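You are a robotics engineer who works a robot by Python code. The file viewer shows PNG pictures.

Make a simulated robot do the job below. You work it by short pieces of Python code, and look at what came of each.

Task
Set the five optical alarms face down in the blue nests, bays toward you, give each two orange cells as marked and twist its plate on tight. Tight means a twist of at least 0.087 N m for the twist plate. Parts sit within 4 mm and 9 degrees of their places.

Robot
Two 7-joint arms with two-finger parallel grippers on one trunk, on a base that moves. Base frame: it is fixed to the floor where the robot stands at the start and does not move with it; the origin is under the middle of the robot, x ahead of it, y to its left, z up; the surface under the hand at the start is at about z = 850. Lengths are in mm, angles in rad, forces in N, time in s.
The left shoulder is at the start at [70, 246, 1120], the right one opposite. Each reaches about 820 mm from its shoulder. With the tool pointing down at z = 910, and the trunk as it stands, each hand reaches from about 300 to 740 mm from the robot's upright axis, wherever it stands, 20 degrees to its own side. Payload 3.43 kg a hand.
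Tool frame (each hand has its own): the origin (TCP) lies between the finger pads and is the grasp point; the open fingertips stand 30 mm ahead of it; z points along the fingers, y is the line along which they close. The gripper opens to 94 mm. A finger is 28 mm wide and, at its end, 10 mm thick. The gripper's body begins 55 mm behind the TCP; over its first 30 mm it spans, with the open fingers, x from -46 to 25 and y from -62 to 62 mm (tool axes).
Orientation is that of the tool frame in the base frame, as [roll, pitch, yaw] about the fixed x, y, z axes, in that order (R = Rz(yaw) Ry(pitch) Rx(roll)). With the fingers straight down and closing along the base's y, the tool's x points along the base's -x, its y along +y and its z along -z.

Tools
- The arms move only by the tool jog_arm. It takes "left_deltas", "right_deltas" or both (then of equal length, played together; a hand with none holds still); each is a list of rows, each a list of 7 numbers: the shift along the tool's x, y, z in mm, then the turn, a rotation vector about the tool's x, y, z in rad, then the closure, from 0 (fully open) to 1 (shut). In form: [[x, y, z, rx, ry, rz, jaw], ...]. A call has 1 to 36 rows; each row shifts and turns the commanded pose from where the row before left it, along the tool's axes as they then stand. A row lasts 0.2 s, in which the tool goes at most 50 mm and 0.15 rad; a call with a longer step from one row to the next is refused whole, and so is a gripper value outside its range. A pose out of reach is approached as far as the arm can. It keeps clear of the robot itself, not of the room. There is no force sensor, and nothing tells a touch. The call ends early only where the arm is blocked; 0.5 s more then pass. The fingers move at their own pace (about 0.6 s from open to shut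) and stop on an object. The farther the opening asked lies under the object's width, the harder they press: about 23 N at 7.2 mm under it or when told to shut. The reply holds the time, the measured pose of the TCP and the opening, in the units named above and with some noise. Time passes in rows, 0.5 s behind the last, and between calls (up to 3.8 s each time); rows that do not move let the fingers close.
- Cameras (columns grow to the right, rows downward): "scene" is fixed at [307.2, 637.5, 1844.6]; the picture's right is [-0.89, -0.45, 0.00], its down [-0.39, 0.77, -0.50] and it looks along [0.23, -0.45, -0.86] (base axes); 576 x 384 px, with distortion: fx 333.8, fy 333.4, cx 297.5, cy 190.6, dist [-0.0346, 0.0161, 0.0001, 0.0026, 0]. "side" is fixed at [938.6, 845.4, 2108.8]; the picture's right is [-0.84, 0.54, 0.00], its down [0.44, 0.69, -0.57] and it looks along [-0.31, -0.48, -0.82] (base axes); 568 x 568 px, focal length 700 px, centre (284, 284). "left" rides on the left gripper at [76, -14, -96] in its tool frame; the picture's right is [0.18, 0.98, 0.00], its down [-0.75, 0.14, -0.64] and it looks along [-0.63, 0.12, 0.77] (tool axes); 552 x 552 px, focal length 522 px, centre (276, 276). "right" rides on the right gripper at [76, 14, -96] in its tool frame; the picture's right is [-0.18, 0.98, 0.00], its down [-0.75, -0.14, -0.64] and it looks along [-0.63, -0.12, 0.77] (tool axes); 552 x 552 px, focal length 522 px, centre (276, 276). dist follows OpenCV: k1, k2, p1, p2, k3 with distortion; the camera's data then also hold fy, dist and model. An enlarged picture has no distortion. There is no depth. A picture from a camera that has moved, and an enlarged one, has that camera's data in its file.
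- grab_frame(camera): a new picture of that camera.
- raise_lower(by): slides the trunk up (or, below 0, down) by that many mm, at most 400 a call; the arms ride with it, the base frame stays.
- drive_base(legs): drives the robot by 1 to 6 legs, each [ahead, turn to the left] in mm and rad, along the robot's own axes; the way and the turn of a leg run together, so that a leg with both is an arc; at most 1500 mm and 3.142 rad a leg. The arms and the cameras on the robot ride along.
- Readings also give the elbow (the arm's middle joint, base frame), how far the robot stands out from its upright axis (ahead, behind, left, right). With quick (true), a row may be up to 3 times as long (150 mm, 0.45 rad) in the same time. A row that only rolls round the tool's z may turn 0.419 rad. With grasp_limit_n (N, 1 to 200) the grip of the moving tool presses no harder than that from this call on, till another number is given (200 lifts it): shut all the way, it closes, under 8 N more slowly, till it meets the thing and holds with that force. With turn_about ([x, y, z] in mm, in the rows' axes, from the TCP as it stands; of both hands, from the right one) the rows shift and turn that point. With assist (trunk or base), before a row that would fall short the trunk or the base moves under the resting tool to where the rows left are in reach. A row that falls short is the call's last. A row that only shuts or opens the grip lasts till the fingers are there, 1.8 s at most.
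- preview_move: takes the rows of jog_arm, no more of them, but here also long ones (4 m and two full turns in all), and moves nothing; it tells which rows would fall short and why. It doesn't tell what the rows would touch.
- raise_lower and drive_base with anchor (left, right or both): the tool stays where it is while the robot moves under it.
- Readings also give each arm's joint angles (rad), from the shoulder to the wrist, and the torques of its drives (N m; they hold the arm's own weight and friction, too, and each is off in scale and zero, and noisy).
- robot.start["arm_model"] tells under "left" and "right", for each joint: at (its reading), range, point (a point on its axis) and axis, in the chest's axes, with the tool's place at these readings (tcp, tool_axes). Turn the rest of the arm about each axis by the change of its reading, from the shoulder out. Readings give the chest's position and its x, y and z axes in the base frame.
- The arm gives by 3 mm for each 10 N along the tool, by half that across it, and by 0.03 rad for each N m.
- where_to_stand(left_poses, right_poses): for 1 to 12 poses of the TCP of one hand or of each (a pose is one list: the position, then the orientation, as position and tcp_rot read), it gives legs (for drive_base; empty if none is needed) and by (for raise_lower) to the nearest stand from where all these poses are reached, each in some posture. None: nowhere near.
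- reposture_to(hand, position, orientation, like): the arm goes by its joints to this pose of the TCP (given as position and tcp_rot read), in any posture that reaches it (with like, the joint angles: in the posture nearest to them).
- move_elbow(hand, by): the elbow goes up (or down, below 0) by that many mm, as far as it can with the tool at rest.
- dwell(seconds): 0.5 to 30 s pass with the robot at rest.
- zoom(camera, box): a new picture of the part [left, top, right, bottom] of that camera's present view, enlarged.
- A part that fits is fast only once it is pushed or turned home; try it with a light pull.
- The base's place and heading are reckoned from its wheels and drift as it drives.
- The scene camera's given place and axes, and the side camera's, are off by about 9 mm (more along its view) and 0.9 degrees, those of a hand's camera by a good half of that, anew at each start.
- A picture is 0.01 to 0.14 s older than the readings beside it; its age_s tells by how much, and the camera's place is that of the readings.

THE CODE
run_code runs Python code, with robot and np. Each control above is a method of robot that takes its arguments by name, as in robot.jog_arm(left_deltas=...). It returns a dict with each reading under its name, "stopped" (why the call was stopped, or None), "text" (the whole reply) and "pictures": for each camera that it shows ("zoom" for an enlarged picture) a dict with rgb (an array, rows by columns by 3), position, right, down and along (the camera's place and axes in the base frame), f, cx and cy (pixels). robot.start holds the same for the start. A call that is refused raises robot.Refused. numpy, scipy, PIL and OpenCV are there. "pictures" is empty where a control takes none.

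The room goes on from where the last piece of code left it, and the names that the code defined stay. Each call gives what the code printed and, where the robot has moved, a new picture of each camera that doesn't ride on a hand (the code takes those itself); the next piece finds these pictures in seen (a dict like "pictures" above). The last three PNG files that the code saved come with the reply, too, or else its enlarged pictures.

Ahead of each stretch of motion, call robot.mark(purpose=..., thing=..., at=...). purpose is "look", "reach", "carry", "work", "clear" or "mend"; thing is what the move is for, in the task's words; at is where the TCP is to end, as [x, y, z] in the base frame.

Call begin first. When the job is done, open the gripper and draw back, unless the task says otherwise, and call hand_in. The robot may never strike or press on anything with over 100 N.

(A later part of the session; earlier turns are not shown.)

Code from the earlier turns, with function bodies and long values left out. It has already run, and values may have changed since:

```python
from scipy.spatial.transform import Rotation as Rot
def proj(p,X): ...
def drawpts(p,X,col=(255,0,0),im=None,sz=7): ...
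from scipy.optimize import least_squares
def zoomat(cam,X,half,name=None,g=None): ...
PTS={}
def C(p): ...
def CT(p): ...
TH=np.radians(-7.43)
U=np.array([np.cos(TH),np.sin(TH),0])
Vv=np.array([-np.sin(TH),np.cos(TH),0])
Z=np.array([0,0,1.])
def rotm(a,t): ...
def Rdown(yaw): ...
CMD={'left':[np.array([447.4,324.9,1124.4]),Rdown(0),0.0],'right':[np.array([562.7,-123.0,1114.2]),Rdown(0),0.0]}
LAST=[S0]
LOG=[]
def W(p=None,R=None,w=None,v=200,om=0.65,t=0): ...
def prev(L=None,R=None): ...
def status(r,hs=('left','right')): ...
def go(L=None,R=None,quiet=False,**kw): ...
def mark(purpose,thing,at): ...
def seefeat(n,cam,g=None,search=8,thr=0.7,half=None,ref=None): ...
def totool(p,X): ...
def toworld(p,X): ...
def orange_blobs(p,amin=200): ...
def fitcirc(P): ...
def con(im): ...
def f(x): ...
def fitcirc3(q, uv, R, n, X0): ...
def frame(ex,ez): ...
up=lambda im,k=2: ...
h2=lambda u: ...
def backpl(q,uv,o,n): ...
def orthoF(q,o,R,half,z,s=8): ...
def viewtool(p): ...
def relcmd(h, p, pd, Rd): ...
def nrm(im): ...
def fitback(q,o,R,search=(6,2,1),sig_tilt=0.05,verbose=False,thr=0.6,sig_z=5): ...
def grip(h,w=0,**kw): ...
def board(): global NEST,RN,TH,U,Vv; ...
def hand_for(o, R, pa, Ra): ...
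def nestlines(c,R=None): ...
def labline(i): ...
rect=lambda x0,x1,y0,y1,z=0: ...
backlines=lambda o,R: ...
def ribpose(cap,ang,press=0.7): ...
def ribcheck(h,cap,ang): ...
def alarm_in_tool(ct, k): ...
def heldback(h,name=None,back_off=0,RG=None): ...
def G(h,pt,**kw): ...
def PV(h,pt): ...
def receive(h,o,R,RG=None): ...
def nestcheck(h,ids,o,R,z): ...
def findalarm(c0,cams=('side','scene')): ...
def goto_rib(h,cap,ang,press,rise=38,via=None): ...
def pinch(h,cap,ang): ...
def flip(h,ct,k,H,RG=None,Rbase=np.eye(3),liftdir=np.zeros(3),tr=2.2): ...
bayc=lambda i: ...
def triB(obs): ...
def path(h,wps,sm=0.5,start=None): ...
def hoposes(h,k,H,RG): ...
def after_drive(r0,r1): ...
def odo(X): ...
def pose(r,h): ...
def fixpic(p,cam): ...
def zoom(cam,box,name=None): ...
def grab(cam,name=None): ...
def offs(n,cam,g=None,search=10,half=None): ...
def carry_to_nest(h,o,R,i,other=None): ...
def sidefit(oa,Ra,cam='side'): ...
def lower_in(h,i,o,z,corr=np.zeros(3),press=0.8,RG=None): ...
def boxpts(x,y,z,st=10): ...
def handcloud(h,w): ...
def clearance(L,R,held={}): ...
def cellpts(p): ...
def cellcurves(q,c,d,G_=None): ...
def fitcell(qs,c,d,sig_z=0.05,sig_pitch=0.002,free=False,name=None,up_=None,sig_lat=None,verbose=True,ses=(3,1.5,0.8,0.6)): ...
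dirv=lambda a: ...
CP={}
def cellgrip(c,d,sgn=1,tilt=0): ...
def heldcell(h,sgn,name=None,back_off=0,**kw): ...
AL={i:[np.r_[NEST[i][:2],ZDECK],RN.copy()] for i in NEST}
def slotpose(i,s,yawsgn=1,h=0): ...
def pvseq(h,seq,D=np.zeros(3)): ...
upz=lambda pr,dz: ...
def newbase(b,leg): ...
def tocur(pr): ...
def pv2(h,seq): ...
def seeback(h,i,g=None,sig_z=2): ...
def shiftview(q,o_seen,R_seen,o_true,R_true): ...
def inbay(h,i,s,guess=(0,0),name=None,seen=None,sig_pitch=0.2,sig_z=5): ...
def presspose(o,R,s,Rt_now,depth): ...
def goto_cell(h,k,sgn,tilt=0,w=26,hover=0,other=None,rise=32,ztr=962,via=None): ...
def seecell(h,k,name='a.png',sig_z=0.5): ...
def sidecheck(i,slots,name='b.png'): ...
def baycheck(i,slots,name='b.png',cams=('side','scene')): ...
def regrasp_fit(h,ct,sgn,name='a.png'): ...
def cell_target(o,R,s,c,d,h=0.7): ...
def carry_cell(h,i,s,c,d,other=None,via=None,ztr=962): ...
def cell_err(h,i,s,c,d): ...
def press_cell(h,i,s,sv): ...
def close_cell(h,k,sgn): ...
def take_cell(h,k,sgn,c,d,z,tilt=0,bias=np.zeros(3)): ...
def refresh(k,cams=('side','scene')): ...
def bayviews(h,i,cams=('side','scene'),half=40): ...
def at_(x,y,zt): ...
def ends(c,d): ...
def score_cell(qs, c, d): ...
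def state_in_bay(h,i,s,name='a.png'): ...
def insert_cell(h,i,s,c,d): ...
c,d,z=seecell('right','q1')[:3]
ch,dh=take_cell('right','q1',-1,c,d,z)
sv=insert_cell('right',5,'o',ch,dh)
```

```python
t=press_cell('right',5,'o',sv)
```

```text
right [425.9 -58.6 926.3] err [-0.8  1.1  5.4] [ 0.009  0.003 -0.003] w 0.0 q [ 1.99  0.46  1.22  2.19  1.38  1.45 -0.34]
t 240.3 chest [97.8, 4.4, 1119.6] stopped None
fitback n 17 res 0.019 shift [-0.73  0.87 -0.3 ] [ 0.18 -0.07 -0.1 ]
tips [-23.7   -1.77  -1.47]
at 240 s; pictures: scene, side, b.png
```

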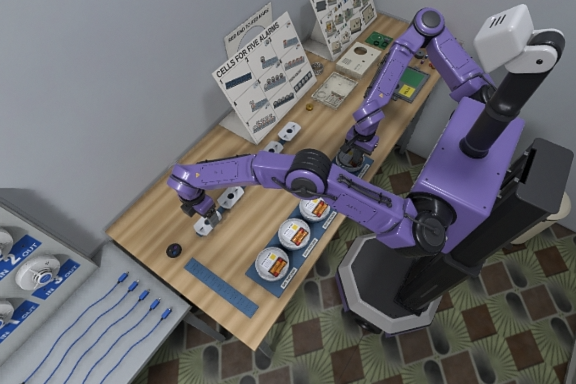

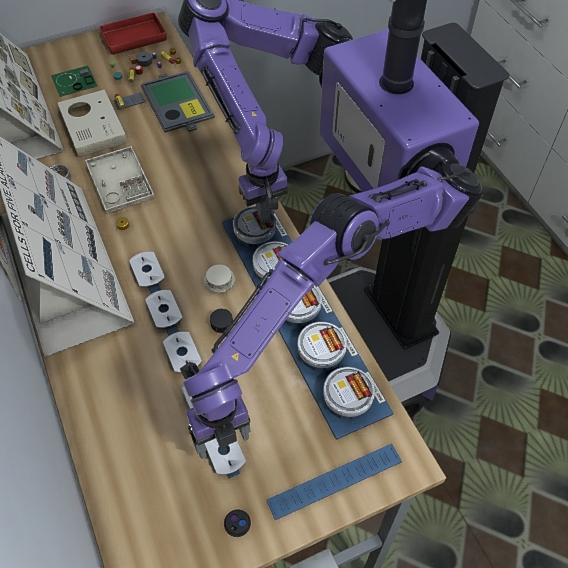

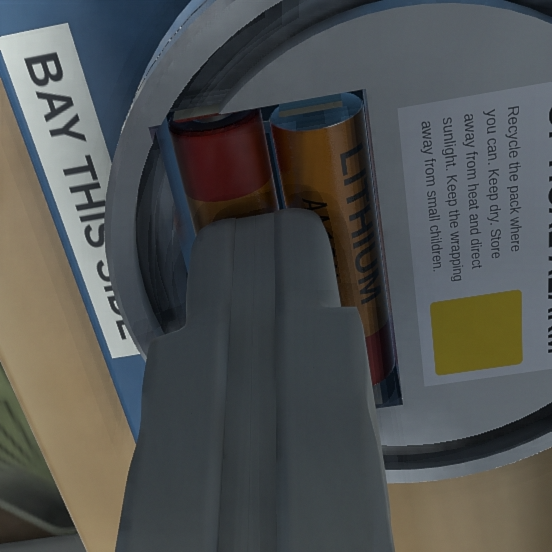

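```python
g=grab('left','a.png')
z=zoomat('left',PTS['pl1'],60,'b.png')
z=zoomat('side',PTS['pl4'],70,'c.png')
print(PTS['pl1'],CMD['left'])
```

```text
[767.38698634 362.86210911 866.16317057] [array([767.38698634, 362.86210911, 928.16317057]), array([[-1.29587572e-01, -9.91567981e-01,  6.35856801e-19],
       [-9.91567981e-01,  1.29587572e-01, -5.95967416e-19],
       [ 5.08543068e-19, -7.07725216e-19, -1.00000000e+00]]), 0.23404255319148937]
at 240 s; pictures: a.png, b.png, c.png
```

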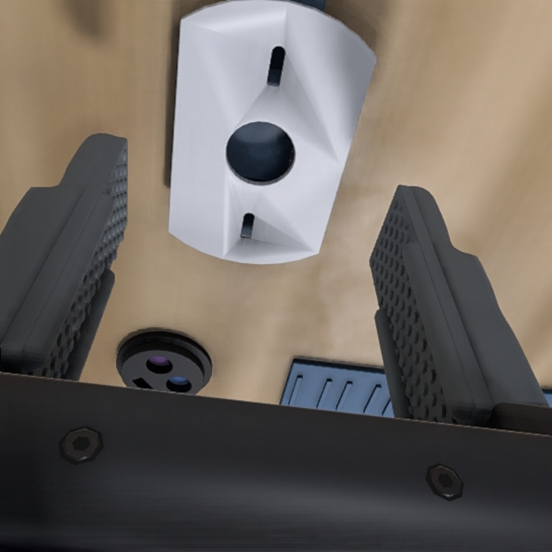

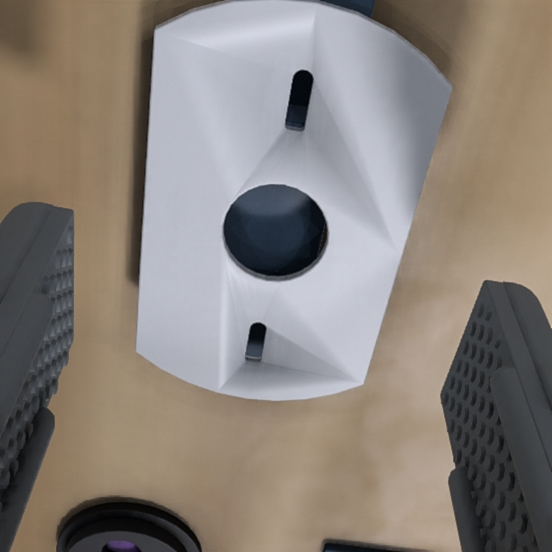

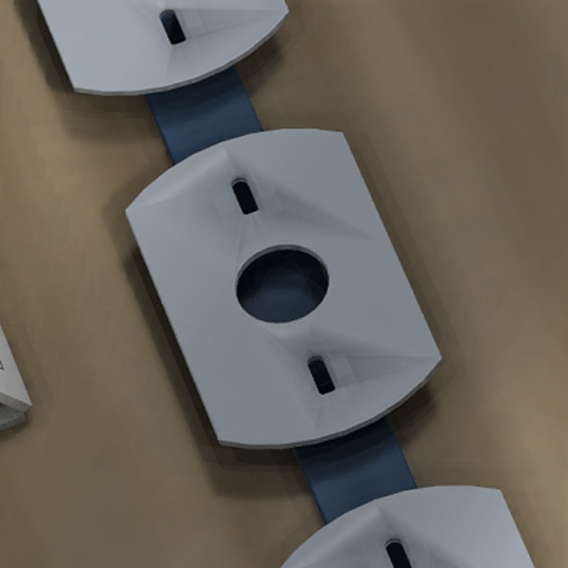

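```python
z=zoom('scene',[205,10,325,150],'a.png')
z=zoom('scene',[255,55,320,120],'b.png')
z=zoom('scene',[230,85,295,150],'c.png')
```

```text
at 240 s; pictures: a.png, b.png, c.png
```

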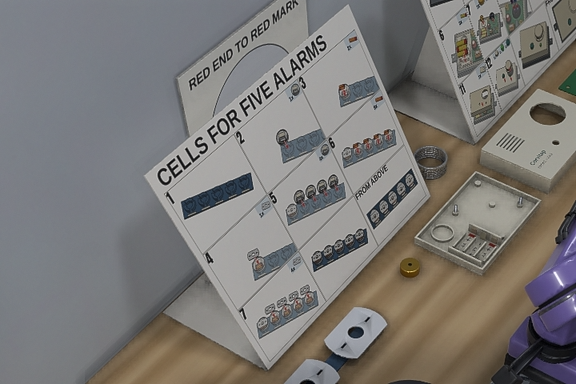

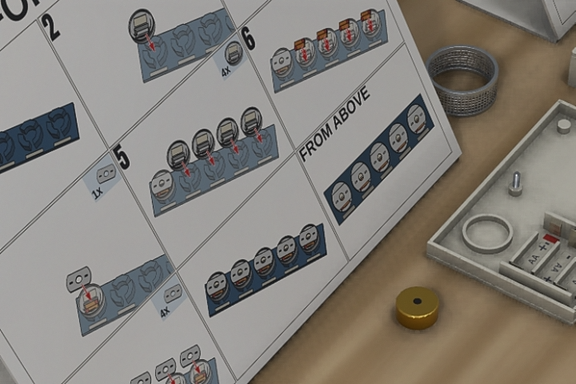

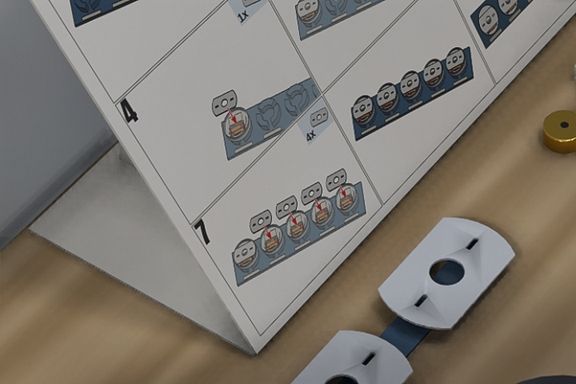

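```python
def avgzoom(cam,box,n=6):
    return np.mean([zoom(cam,box)['rgb'].astype(float) for _ in range(n)],0)
from PIL import Image
a=avgzoom('scene',[238,96,268,116]); b=avgzoom('scene',[244,110,286,138])
Image.fromarray(np.clip(np.hstack([a,b])*1.3,0,255).astype(np.uint8)).save('a.png')
z1=zoomat('side',AL[1][0],56); z2=zoomat('scene',AL[1][0],50)
im=np.zeros((568,568+576,3),np.uint8); im[:,:568]=z1['rgb']; im[:384,568:]=z2['rgb']
Image.fromarray(im).save('b.png')
```

```text
at 240 s; pictures: a.png, b.png
```

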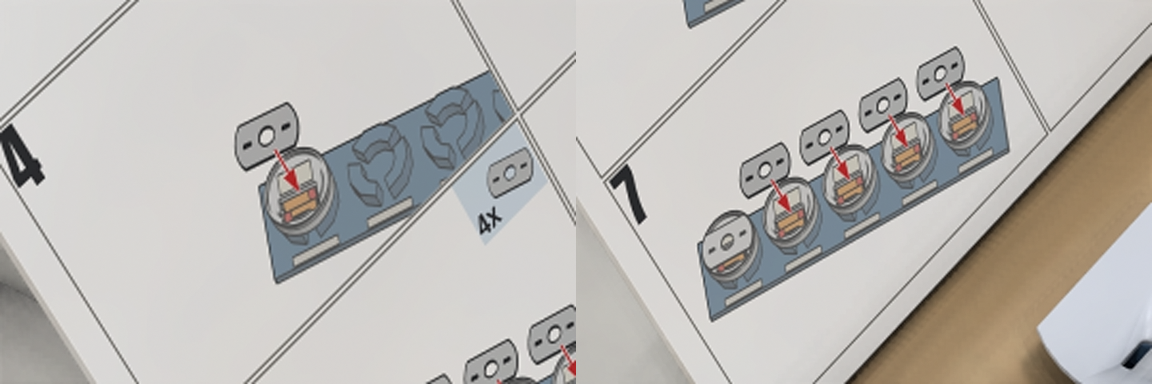

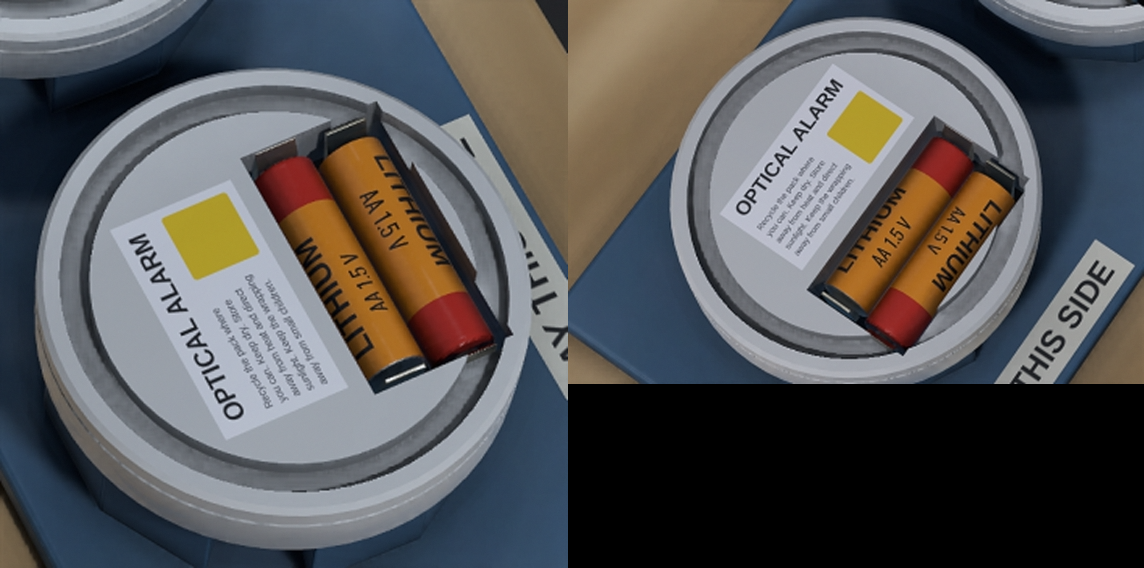

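```python
r=robot.grab_frame(camera='left'); print({k:v for k,v in r.items() if k not in('pictures','text')})
z1=zoom('left',[290,0,390,100]); z2=zoom('left',[215,110,305,200]); z3=zoom('left',[150,190,250,290])
Image.fromarray(np.hstack([z1['rgb'],z2['rgb'],z3['rgb']])).save('a.png')
P4=PTS['pl4']
zs=[zoomat('side',P4+U*20+Vv*38,20),zoomat('side',P4-U*20+Vv*38,20)]
z3=zoomat('scene',P4-U*25+Vv*25,22); im=np.zeros((568,568*2+576,3),np.uint8); im[:,:568]=zs[0]['rgb']; im[:,568:1136]=zs[1]['rgb']; im[:384,1136:]=z3['rgb']
Image.fromarray(im).save('b.png')
```

```text
{'stopped': None, 'taken': ''}
at 240 s; pictures: a.png, b.png
```

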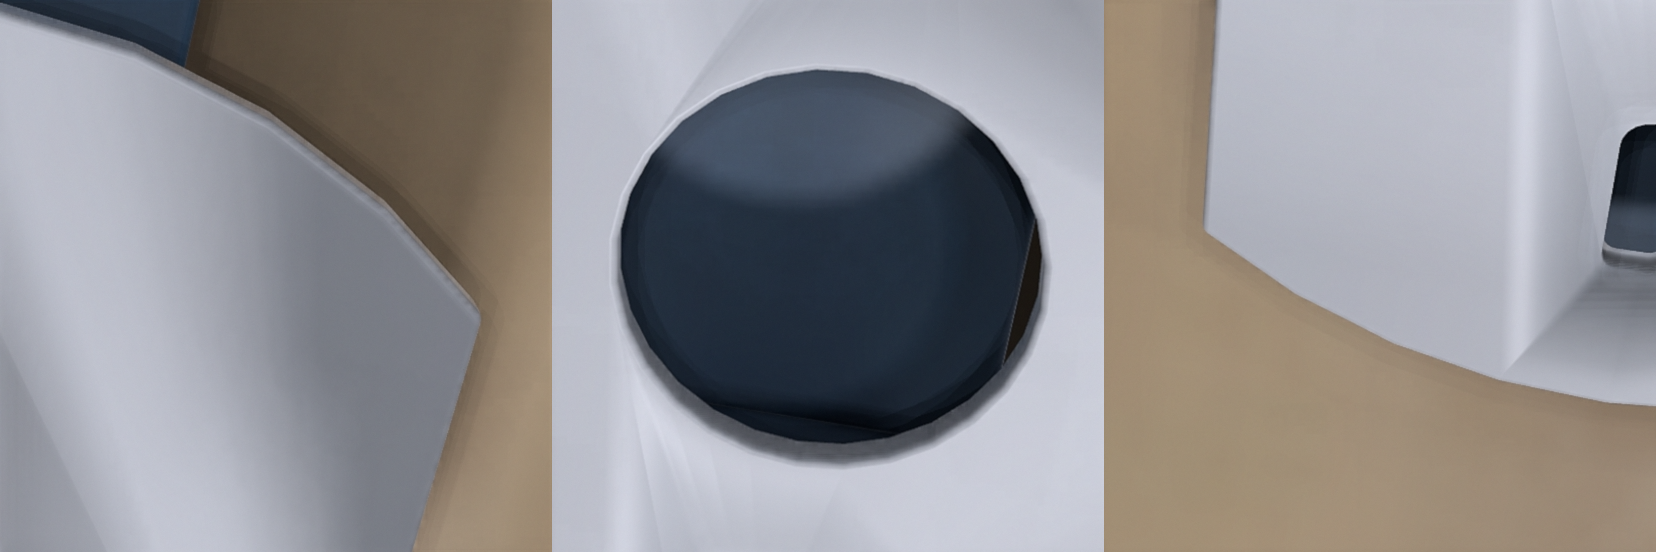

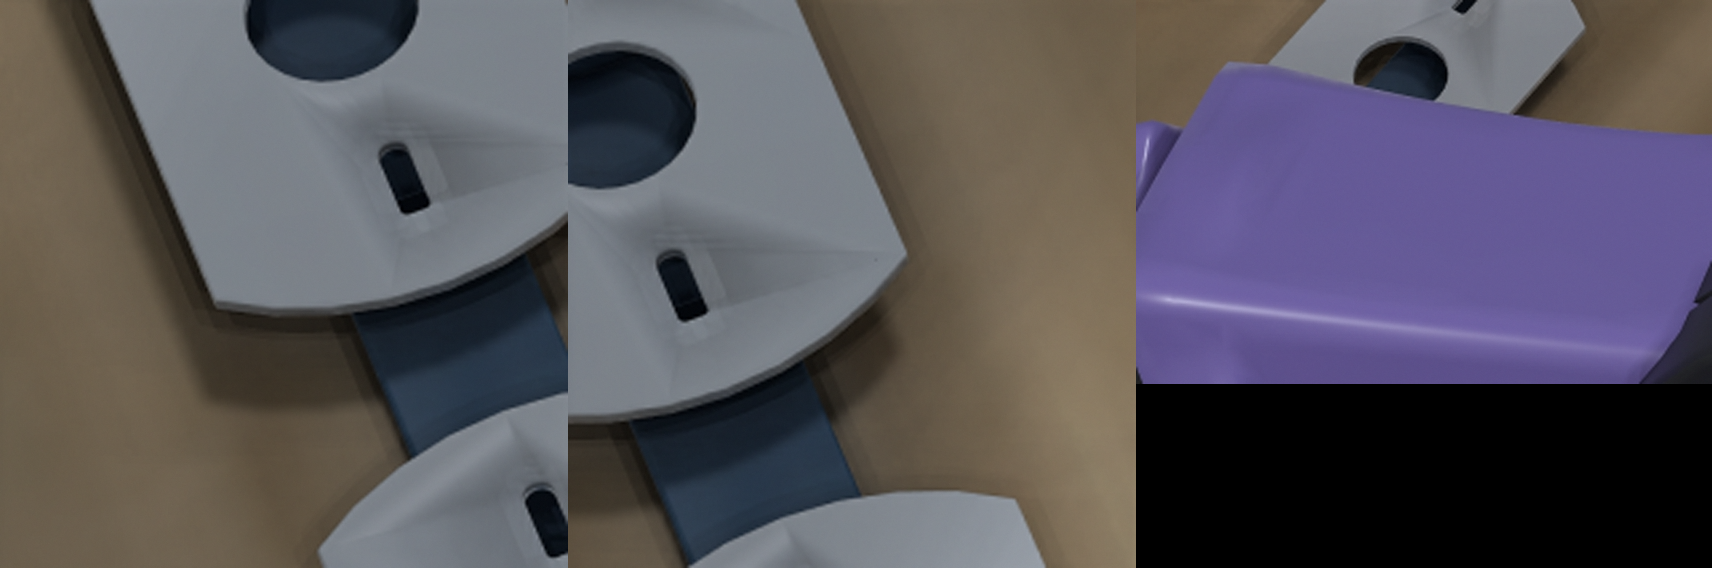

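```python
from scipy.ndimage import map_coordinates, gaussian_filter1d
PD=dict(hw=28.5,R=46.5,r=11.5,t=2.0)
def plpts(hw,Rr,r):
    # plate frame: x across (flats at +-hw), y along, z up, origin top centre. returns points, outward normals, kinds
    P=[];N=[];K=[]; a0=np.arcsin(hw/Rr); yl=np.sqrt(Rr*Rr-hw*hw)
    for s in(1,-1):
        for t in np.linspace(-.93,.93,24): P.append([s*hw,t*yl,0]);N.append([s,0,0]);K.append(0)
        for t in np.linspace(-.93,.93,20): n=np.array([np.sin(t*a0),s*np.cos(t*a0),0]);P.append(Rr*n);N.append(n);K.append(1)
    for a in np.linspace(0,2*np.pi,32,endpoint=False): n=np.array([np.cos(a),np.sin(a),0]);P.append(r*n);N.append(-n);K.append(2)
    return np.array(P,float),np.array(N,float),np.array(K)
def pledges(q,o,R,dims,se,thr=6):
    P,N,K=plpts(*dims); s=np.arange(-se-0.6,se+0.6,0.05); out=[]
    im=q['rgb'][...,2].astype(float); H,Wd=im.shape; k=q['f']/np.linalg.norm(o-q['position'])
    for j,(p,n) in enumerate(zip(P,N)):
        tg=np.cross(Z,n); X=(p+s[:,None,None]*n+np.array([-.3,0,.3])[None,:,None]*tg)@R.T+o; uv=proj(q,X)
        if uv.min()<1 or uv[...,0].max()>Wd-1 or uv[...,1].max()>H-1: continue
        v=map_coordinates(im,[uv[...,1]-.5,uv[...,0]-.5],order=1).mean(1)
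        g=-gaussian_filter1d(v,max(2,0.7/k/0.05),order=1); m=np.abs(s)<=se; i=np.argmax(np.where(m,g,-1e9))
        i0=max(0,i-10); i1=min(len(s)-1,i+10)
        if v[i0]-v[i1]<thr*2 or not(g[i]>=g[i-1] and g[i]>=g[i+1]): continue
        di=0.5*(g[i-1]-g[i+1])/(g[i-1]-2*g[i]+g[i+1]-1e-12)
        out.append((j,proj(q,o+R@(p+(s[i]+di*0.05)*n))))
    return out
def plres(q,E,o,R,dims,K):
    uv=np.array([e[1] for e in E]); k=K[[e[0] for e in E]]; X=(backpl(q,uv,o,R[:,2])-o)@R; rr=np.hypot(X[:,0],X[:,1])
    return np.where(k==0,np.abs(X[:,0])-dims[0],np.where(k==1,rr-dims[1],dims[2]-rr))
def fitplate(qs,o,R,ses=(4,2,1,0.5),sig_tilt=0.01,sig_z=5,free=False,name=None,verbose=True,use=None):
    o0=np.array(o,float); R0=R.copy(); d0=np.array([PD['hw'],PD['R'],PD['r']]); x=np.zeros(9); P,N,K=plpts(*d0)
    un=lambda x:(o0+R0@x[:3],R0@Rot.from_rotvec(x[3:6]).as_matrix(),d0+x[6:])
    for se in ses:
        Es=[pledges(q,*un(x),se) for q in qs]
        if use is not None: Es=[[e for e in E if use(P[e[0]],K[e[0]])] for E in Es]
        def f(x): return np.concatenate([plres(q,E,*un(x),K) for q,E in zip(qs,Es) if E])
        sc=max(0.08,se*0.12)
        def ff(x): e=f(x)/sc; return np.r_[np.sign(e)*np.sqrt(np.log1p(e*e)),x[3:5]/sig_tilt,x[2]/sig_z,x[6:]/(3 if free else 1e-4)]
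        x=least_squares(ff,x,x_scale=[1,1,1,.02,.02,.02,1,1,1]).x
    o,R,dm=un(x); e=f(x)
    if verbose: print('plate',np.round(o,2),'yaw',round(np.degrees(np.arctan2(R[1,0],R[0,0])),2),'n',np.round(R[:,2],3),'pts',len(e),'in',int((np.abs(e)<.2).sum()),'res',round(np.median(np.abs(e)),3),np.round(dm,2) if free else '')
    if name:
        ims=[]
        for q in qs:
            im=drawpts(q,plpts(*dm)[0]@R.T+o,(0,255,0),sz=3); ims.append(np.pad(im,((0,568-im.shape[0]),(0,0),(0,0))))
        Image.fromarray(np.hstack(ims)).save(name)
    return o,R
RPL=rotm(Z,TH)
for k in (3,4,5):
    try:
        qs=[C(zoomat('side',PTS['pl%d'%k],52))]
        if k==5: qs.append(C(zoomat('scene',PTS['pl%d'%k],50)))
        fitplate(qs,PTS['pl%d'%k],RPL,sig_z=0.01,sig_tilt=0.001,free=True,name='a.png' if k==5 else None)
    except Exception as e: print(k,e)
zl=zoomat('left',PTS['pl1'],62)
fitplate([C(zl)],PTS['pl1'],RPL,sig_z=0.01,free=True,name='b.png')
```

```text
plate [738.05 135.14 866.15] yaw -7.42 n [-0.  0.  1.] pts 107 in 105 res 0.028 [28.69 46.57 11.56]
plate [723.22  21.02 866.15] yaw -7.45 n [0. 0. 1.] pts 119 in 116 res 0.029 [28.65 46.48 11.54]
plate [708.42 -91.99 866.12] yaw -7.44 n [0. 0. 1.] pts 215 in 169 res 0.043 [28.68 47.24 10.87]
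plate [767.53 362.82 866.16] yaw -7.23 n [-0.002  0.011  1.   ] pts 110 in 100 res 0.051 [28.43 46.56 11.53]
at 240 s; pictures: a.png, b.png
```

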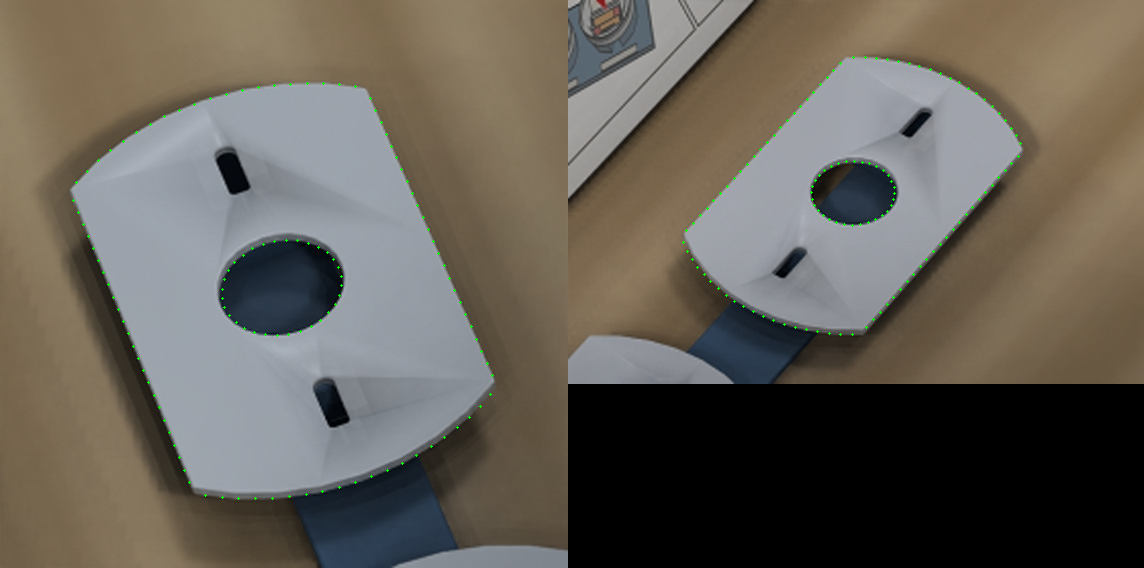

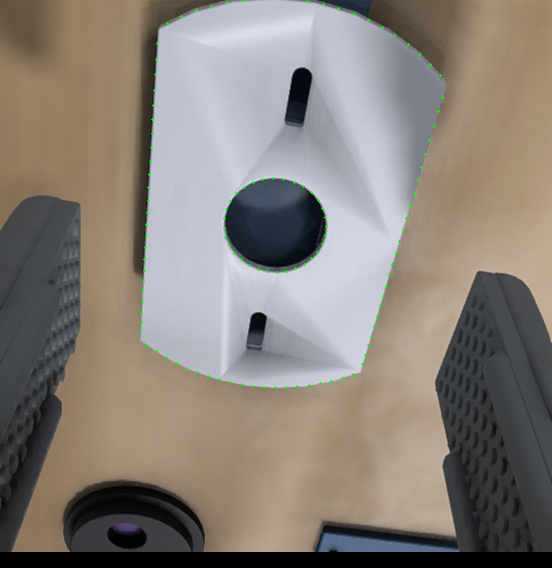

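```python
_pl0=pledges
def pledges(q,o,R,dims,se,thr=6):
    P,N,K=plpts(*dims); c=(q['position']-o)@R; out=[]
    for j,uv in _pl0(q,o,R,dims,se,thr):
        d=c-P[j]
        if (d@N[j])/d[2]<0.07: out.append((j,uv))
    return out
PD['hw']=28.6
for k in (3,4,5):
    fitplate([C(zoomat('side',PTS['pl%d'%k],52))],PTS['pl%d'%k],RPL,sig_z=0.01,sig_tilt=0.001,free=True)
zs=[zoom('left',b) for b in ([160,0,280,120],[270,0,390,120],[200,95,320,215],[150,160,270,280],[240,160,360,280])]
qs=[C(z) for z in zs]
o,R=fitplate(qs,PTS['pl1'],RPL,sig_z=0.01,sig_tilt=0.003,free=True,name='a.png')
o,R=fitplate(qs,PTS['pl1'],RPL,sig_z=0.01,sig_tilt=0.1,free=True)
# thickness: profile down the hole's far wall
q=qs[2]; c=(q['position']-o)@R; n=-c[:2]/np.linalg.norm(c[:2]); zz=np.arange(1.5,-4,-0.1)
for da in(-0.3,0,0.3):
    m=rotm(Z,da)@np.r_[n,0]; X=(m*11.5+zz[:,None]*Z)@R.T+o; uv=proj(q,X)
    print(np.round(map_coordinates(q['rgb'][...,2].astype(float),[uv[:,1]-.5,uv[:,0]-.5],order=1)).astype(int))
```

```text
plate [738.07 135.26 866.15] yaw -7.42 n [0. 0. 1.] pts 85 in 84 res 0.018 [28.69 46.67 11.45]
plate [723.24  21.13 866.15] yaw -7.46 n [0. 0. 1.] pts 85 in 85 res 0.021 [28.65 46.58 11.43]
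plate [708.31 -92.7  866.12] yaw -7.45 n [ 0. -0.  1.] pts 84 in 84 res 0.017 [28.68 46.63 11.48]
plate [767.53 362.61 866.16] yaw -7.27 n [0.    0.002 1.   ] pts 78 in 78 res 0.029 [28.45 46.48 11.35]
plate [767.53 362.6  866.16] yaw -7.26 n [0.001 0.006 1.   ] pts 78 in 78 res 0.024 [28.45 46.65 11.35]
[220 219 219 216 206 200 196 192 182 168 153 141 131 126 117 112 107 102
 101 101  97  97  98  96  95  95  96  95  96 101  97  84  61  42  33  33
  33  33  33  34  34  33  33  32  30  30  30  31  31  31  30  30  31  31
  28]
[221 220 220 219 216 203 194 187 180 169 156 142 130 122 120 115 111 109
 104 101 100  98  97  98 100  99  97  96  93  94  99  98  82  51  35  29
  32  34  35  35  34  34  33  32  31  31  30  29  27  25  24  23  22  22
  24]
[224 225 225 218 208 196 189 182 174 160 146 132 123 117 112 105  99  96
  95  91  91  94  93  92  92  93  93  93  93  92  91  88  60  35  15  15
  15  13  15  21  28  22  18  16  19  20  21  22  23  23  24  24  25  25
  25]
at 240 s; pictures: none, as the robot has not moved
```

```python
PD.update(hw=28.6,R=46.65,r=11.42)
print([k for k in LOG[-1][1]]); print(LAST[0]['text'])
r=robot.preview_move(left_deltas=[[0,0,0,0,0,0,CMD['left'][2]]]); print({k:v for k,v in r.items() if k!='pictures'})
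tk=[k for k in LOG[-1][1] if 'torq' in k]; print(tk)
for h in('left','right'):
    k=[x for x in tk if x.startswith(h)][0]; out=[]
    for i in range(len(LOG)-60,len(LOG)):
        a,b=LOG[i-1][1],LOG[i][1]; out.append((round(b[h+'_joint angles'][6]-a[h+'_joint angles'][6],3),b[k][6]))
    print(h,out)
print(robot.start['arm_model']['left'])
```

```text
['stopped', 'text', 'time_s', 'left_position', 'left_tcp_rot', 'left_grip_width', 'left_joint angles', 'left_joint torques', 'left_elbow', 'right_position', 'right_tcp_rot', 'right_grip_width', 'right_joint angles', 'right_joint torques', 'right_elbow', "right joints allow a turn about the tool's z of", 'trunk travel left (down, up)', 'robot x, y, heading', 'stands out', 'chest position', 'chest axes']
time_s: 240.3
left_position: [766.3, 360.8, 926.7]
left_tcp_rot: [3.14, 0.001, -1.702]
left_grip_width: 72.2
left_joint angles: [2.042, 0.15, -0.374, 0.909, 0.675, -1.372, 1.51]
left_joint torques: [18.26, -1.83, -1.75, -7.85, 0.01, -0.12, 0.13]
left_elbow: [461.2, 269.8, 1222.3]
right_position: [426.6, -60.0, 926.3]
right_tcp_rot: [3.14, -0.005, 1.443]
right_grip_width: 0.0
right_joint angles: [1.99, 0.459, 1.215, 2.189, 1.375, 1.454, -0.34]
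right_joint torques: [10.87, 1.91, 6.54, -1.74, -0.1, -0.13, -0.08]
right_elbow: [380.2, -377.0, 1223.4]
right joints allow a turn about the tool's z of: [4.189, -2.618]
trunk travel left (down, up): [-699.0, 141.0]
robot x, y, heading: [96.6, 2.7, -0.103]
stands out: [681.0, 272.0, 479.0, 418.0]
chest position: [97.8, 4.4, 1119.6]
chest axes: [[0.9946, -0.1034, 0.0003], [0.1034, 0.9946, 0.0001], [-0.0003, -0.0001, 1.0]]
{'stopped': None, 'text': 'every row is in reach', 'every row is in reach': ''}
['left_joint torques', 'right_joint torques']
left [(0.013, 0.16), (-0.855, 0.17), (-0.012, 0.12), (0.002, 0.19), (0.869, 0.11), (0.0, 0.12), (-0.005, 0.12), (0.015, 0.15), (-0.008, 0.19), (-0.847, 0.12), (0.0, 0.16), (-0.42, 0.14), (-0.006, 0.13), (-0.01, 0.14), (0.0, 0.16), (0.021, 0.15), (0.0, 0.12), (0.021, 0.19), (-0.033, 0.1), (-0.112, 0.1), (-0.016, 0.12), (-0.131, 0.12), (-0.021, 0.13), (-0.001, 0.14), (0.197, 0.11), (-0.026, 0.12), (0.001, 0.18), (0.002, 0.14), (0.025, 0.14), (-0.049, 0.14), (-0.201, 0.13), (0.009, 0.12), (0.04, 0.1), (-0.033, 0.11), (0.001, 0.14), (0.02, 0.15), (0.0, 0.12), (-0.143, 0.1), (0.005, 0.17), (0.18, 0.09), (-0.021, 0.17), (0.0, 0.16), (0.021, 0.14), (-0.028, 0.12), (0.624, 0.12), (-0.001, 0.17), (0.0, 0.15), (0.001, 0.14), (0.0, 0.15), (0.0, 0.15), (0.0, 0.14), (0.0, 0.12), (-0.001, 0.17), (0.0, 0.15), (0.0, 0.15), (0.0, 0.13), (0.0, 0.15), (0.0, 0.14), (0.0, 0.15), (0.0, 0.13)]
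right [(0.0, 0.09), (0.0, 0.02), (0.0, 0.02), (0.0, 0.03), (-0.001, 0.03), (0.0, 0.0), (0.0, 0.01), (0.0, 0.02), (0.0, 0.0), (0.003, 0.01), (0.0, 0.02), (-0.002, 0.01), (0.0, 0.0), (0.0, -0.01), (0.0, 0.01), (0.0, 0.0), (0.002, 0.02), (-0.002, 0.01), (0.0, 0.03), (0.0, 0.03), (0.0, 0.02), (0.0, 0.01), (0.0, 0.02), (0.0, 0.02), (0.0, 0.01), (0.0, 0.05), (0.0, 0.03), (0.0, 0.03), (0.0, 0.01), (0.0, 0.04), (0.0, 0.03), (0.0, 0.0), (0.0, 0.01), (0.0, 0.02), (0.0, -0.02), (0.0, 0.02), (0.0, 0.04), (0.0, 0.02), (0.0, 0.02), (0.0, 0.05), (0.0, 0.01), (0.0, 0.03), (0.0, 0.03), (0.0, 0.07), (0.274, 0.04), (0.011, 0.07), (0.003, 0.02), (2.062, -0.02), (0.019, 0.06), (0.005, 0.05), (-0.019, 0.01), (0.036, 0.1), (1.659, -0.03), (0.024, -0.03), (0.0, 0.0), (-1.669, 0.06), (0.02, 0.05), (-0.006, 0.02), (-0.024, 0.03), (0.016, -0.08)]
{'at': [2.96008, -0.22183, -0.38048, 1.82195, 0.71332, -1.47358, -0.01693], 'range': [[-1.15192, 2.96706], [-0.40143, 2.56563], [-2.56563, 2.56563], [0.03491, 2.51327], [-2.86234, 2.86234], [-2.86234, 2.86234], [-3.00197, 3.00197]], 'point': [[69.8, 177.0, 0.1], [69.8, 246.2, 0.1], [85.1, 227.1, 83.4], [148.3, 193.3, 275.3], [251.7, 233.0, 267.7], [446.2, 325.2, 194.3], [446.3, 325.2, 139.3]], 'axis': [[0.0, -1.0, 0.0], [-0.9836, 0.0, 0.1804], [-0.176, 0.2201, -0.9595], [-0.3284, 0.9057, 0.268], [-0.8552, -0.4055, 0.3228], [0.0145, -0.8658, 0.5003], [-0.0002, 0.0001, 1.0]], 'slides': [False, False, False, False, False, False, False], 'tcp': [446.3, 325.2, 4.3], 'tool_axes': [[-1.0, 0.0001, -0.0002], [0.0001, 1.0, -0.0001], [0.0002, -0.0001, -1.0]]}
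at 240 s; pictures: scene, side
```

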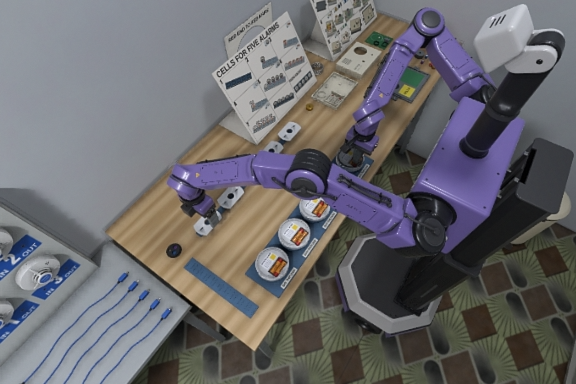

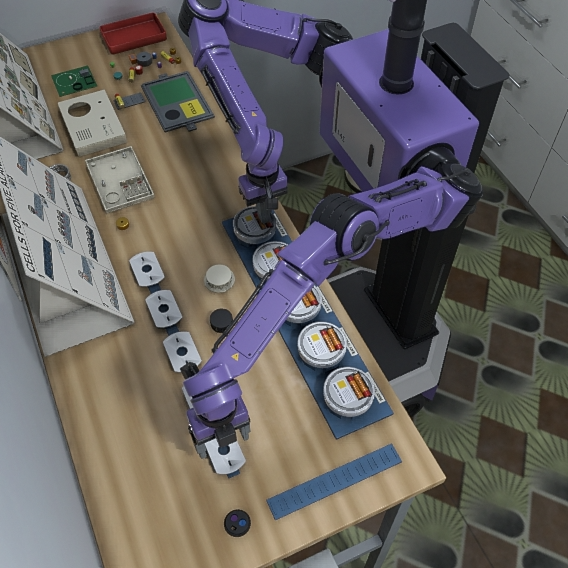

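```python
PDEP=28.1   # tool z of the plate's top when gripped
def plviews(h,ot,Rt):
    g=grab(h); q=CT(g); P=plpts(PD['hw'],PD['R'],PD['r'])[0]; uv=proj(q,P@Rt.T+ot)
    lo=np.clip(uv.min(0)-14,0,552); hi=np.clip(uv.max(0)+14,0,552); m=(lo+hi)/2; s=(hi-lo).max()/2
    zs=[]
    for a in(0,1):
        for b in(0,1):
            x0=np.clip(m[0]-s*(1-a),0,552-s); y0=np.clip(m[1]-s*(1-b),0,552-s); zs.append(zoom(h,[x0,y0,x0+s,y0+s]))
    return g,zs
def seeplate(h,ot,Rt,ses=(4,2,1,0.5),name='a.png',sig_tilt=0.01,sig_z=5):
    # plate pose in the tool frame
    g,zs=plviews(h,ot,Rt); o,R=fitplate([CT(z) for z in zs],ot,Rt,ses=ses,sig_tilt=sig_tilt,sig_z=sig_z,verbose=False)
    qs=[CT(z) for z in zs]; P,N,K=plpts(PD['hw'],PD['R'],PD['r']); dm=(PD['hw'],PD['R'],PD['r'])
    e=np.concatenate([plres(q,E,o,R,dm,K) for q in qs for E in [pledges(q,o,R,dm,0.5)] if E])
    print('plate in tool',np.round(o,2),'turn',round(np.degrees(np.arctan2(-R[0,1]*np.sign(R[0,1]+1e-9)*0+R[1,1]*np.sign(R[0,1]),abs(R[0,1]))),2),'n',np.round(R[:,2],3),'in',int((np.abs(e)<.15).sum()),'/',len(e),'res',round(np.median(np.abs(e)),3))
    if name:
        z=zs[0]; zz=zoom(h,[90,0,470,380]); Image.fromarray(drawpts(CT(zz),P@R.T+o,(0,255,0),sz=3)).save(name)
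    return o,R,g
def w2t(g,o,R): p,Rt=viewtool(g); return Rt.T@(o-p),Rt.T@R
def t2w(g,o,R): p,Rt=viewtool(g); return p+Rt@o,Rt@R
def plgrip(o,R,sgn):  # tool pose for the plate at (o,R); sgn=+1: yaw TH+90
    Rg=Rdown(np.arctan2(sgn*R[1,1],sgn*R[0,1])); return o-Rg[:,2]*PDEP,Rg
g=grab('left'); ot,Rt,g=seeplate('left',*w2t(g,PTS['pl1'],RPL),sig_tilt=0.004)
ow,Rw=t2w(g,ot,Rt); print(np.round(ow,2),np.round(Rw,3))
pc,Rc=relcmd('left',g,*plgrip(ow,Rw,1)); print(np.round(pc,1))
pL=path('left',[W(pc+[0,0,8],Rc,v=70),W(pc,v=25)],sm=0.4)
p5,R5=plgrip(np.array([708.3,-92.7,866.1]),RPL,-1); p0=CMD['right'][0]
pR=path('right',[W(p0+[0,0,32],v=110),W(p0+U*45+[0,0,45],v=200),W(p5+[0,0,62]-U*20,R5,70,v=240),W(p5+[0,0,26],v=100)],sm=0.4)
prev(pL,pR); print(clearance(pL,pR))
```

```text
plate in tool [-0.44 -0.24 61.37] turn -0.23 n [-0.003  0.001 -1.   ] in 81 / 81 res 0.026
[767.55 363.06 865.36] [[ 0.992  0.127 -0.   ]
 [-0.127  0.992  0.001]
 [ 0.    -0.001  1.   ]]
[767.7 363.3 894.9]
rows 12 every row is in reach
[341 341 330 307 283 262 248 241 240 240 240 240]
at 240 s; pictures: scene, side, a.png
```

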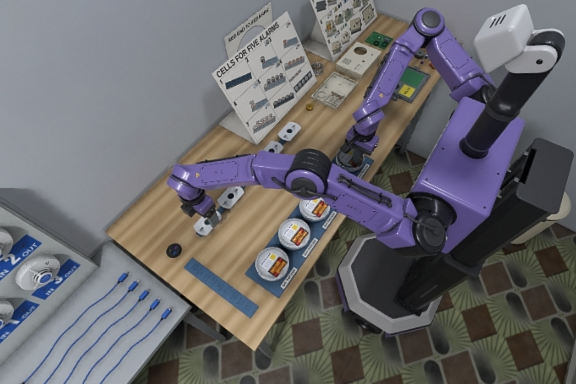

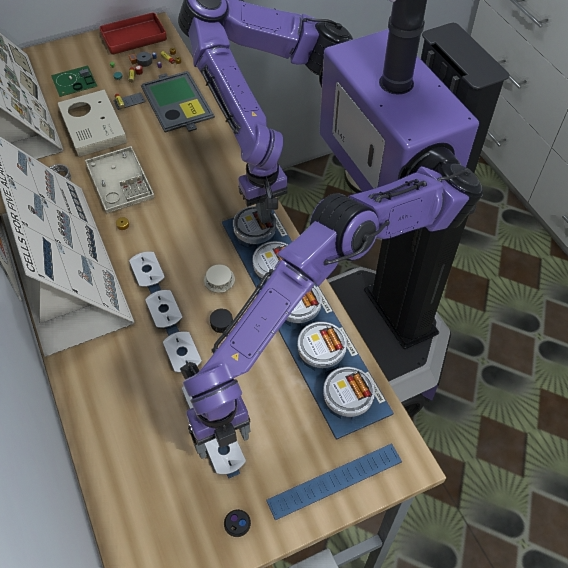

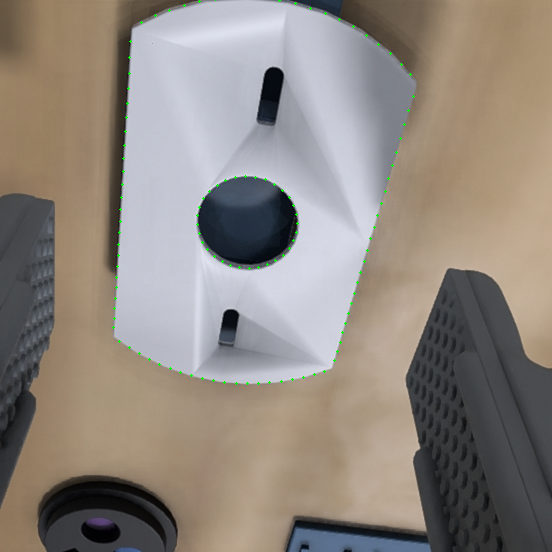

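```python
mark('reach','twist plate',pc)
go(pL,pR)
RT=np.array([[0,-1.,0],[-1,0,0],[0,0,-1]]); print(np.round(Rt,2))
ot,Rt,g=seeplate('left',np.array([0,0,PDEP]),Rt,sig_tilt=0.004)
baycheck(5,'oi',cams=('side',))
```

```text
left [766.7 362.8 893.9] err [-1.  -0.5 -1. ] [0.005 0.003 0.003] w 72.2 q [ 1.98  0.16 -0.37  0.9   0.67 -1.31  1.49]
right [708.6 -91.  923.5] err [0.3 1.7 3.3] [ 0.007  0.002 -0.003] w 70.7 q [ 1.78  0.07  1.12  0.9   1.52  1.64 -1.29]
t 243.1 chest [98.4, 4.8, 1119.5] stopped None
[[-0. -1. -0.]
 [-1.  0.  0.]
 [-0.  0. -1.]]
plate in tool [ 1.24 -0.52 28.4 ] turn 0.29 n [-0.003  0.003 -1.   ] in 71 / 79 res 0.046
fitback n 17 res 0.026 shift [0.01 0.38 0.02] [ 0.01 -0.03 -0.15]
cell [-27.58   2.73  -7.92] dir [ 0.006  1.    -0.   ] yaw 89.7 n {'band': 10, 'end': 12, 'sil': 13} res 0.02 
  alarm 5 o [-27.6   2.7  -7.9] [ 0.006  1.    -0.   ]
cell [-11.94  -0.08  -6.76] dir [-0.001 -1.    -0.001] yaw -90.0 n {'band': 10, 'sil': 22, 'end+': 10, 'end': 10} res 0.04 
  alarm 5 i [-11.9  -0.1  -6.8] [-0.001 -1.    -0.001]
at 243 s; pictures: scene, side, a.png, b.png
```

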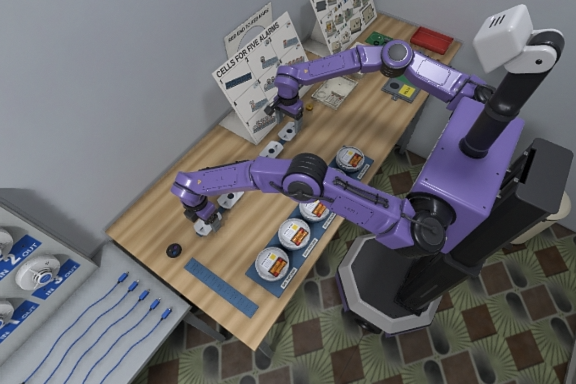

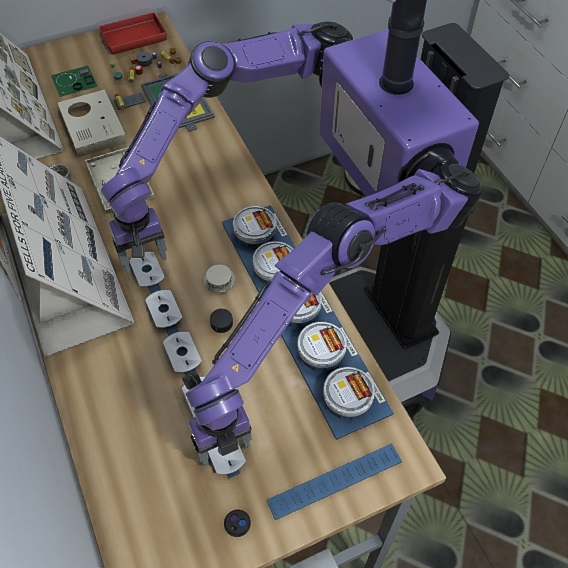

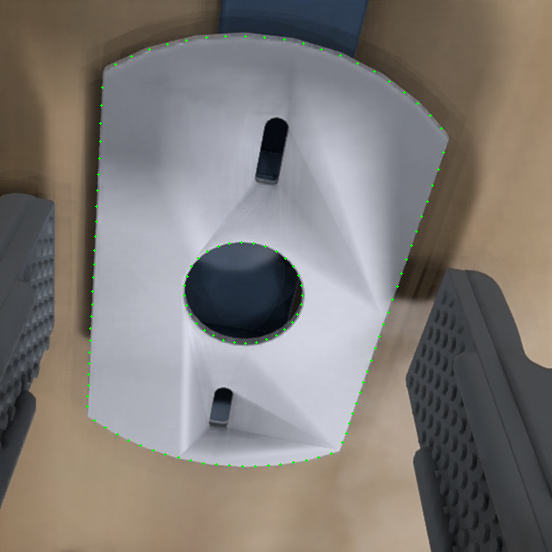

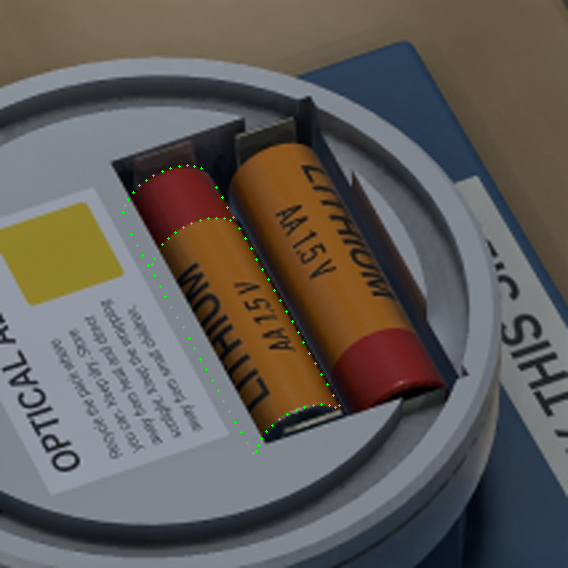

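```python
baycheck(5,'oi')
r=grip('left',0,grasp_limit_n=12); print(r['left_joint torques'])
ot,Rt,g=seeplate('left',ot,Rt,ses=(2,1,0.5),sig_tilt=0.02)
q=CT(g); zs=[]
for s in(-1,1):
    u=proj(q,[0,s*28.6,28]); zs.append(zoom('left',[u[0]-45,u[1]-45,u[0]+45,u[1]+45])['rgb'])
Image.fromarray(np.hstack(zs)).save('c.png')
```

```text
fitback n 17 res 0.025 shift [ 0.02 -0.12 -0.02] [ 0.03 -0.03 -0.01]
fitback n 16 res 0.016 shift [ 0.22  0.04 -0.02] [-0.   -0.02 -0.06]
cell [-27.85   2.22  -8.58] dir [ 0.008  1.    -0.001] yaw 89.5 n {'band': 22, 'end': 26, 'sil': 33} res 0.06 
  alarm 5 o [-27.8   2.2  -8.6] [ 0.008  1.    -0.001]
cell [-12.32  -0.92  -7.83] dir [-0.002 -1.     0.   ] yaw -90.1 n {'band': 17, 'sil': 40, 'end+': 19, 'end': 20} res 0.07 
  alarm 5 i [-12.3  -0.9  -7.8] [-0.002 -1.     0.   ]
left [765.9 364.3 894.4] err [-1.8  1.  -0.5] [0.    0.003 0.003] w 57.0 q [ 1.98  0.16 -0.36  0.9   0.67 -1.32  1.49]
t 244.1 chest [98.2, 4.9, 1119.5] stopped None
[18.48, -1.93, -1.92, -8.0, -0.11, -0.2, 0.19]
plate in tool [ 1.4  -0.03 27.97] turn 0.2 n [-0.001 -0.006 -1.   ] in 61 / 72 res 0.037
at 244 s; pictures: scene, side, b.png, a.png, c.png
```

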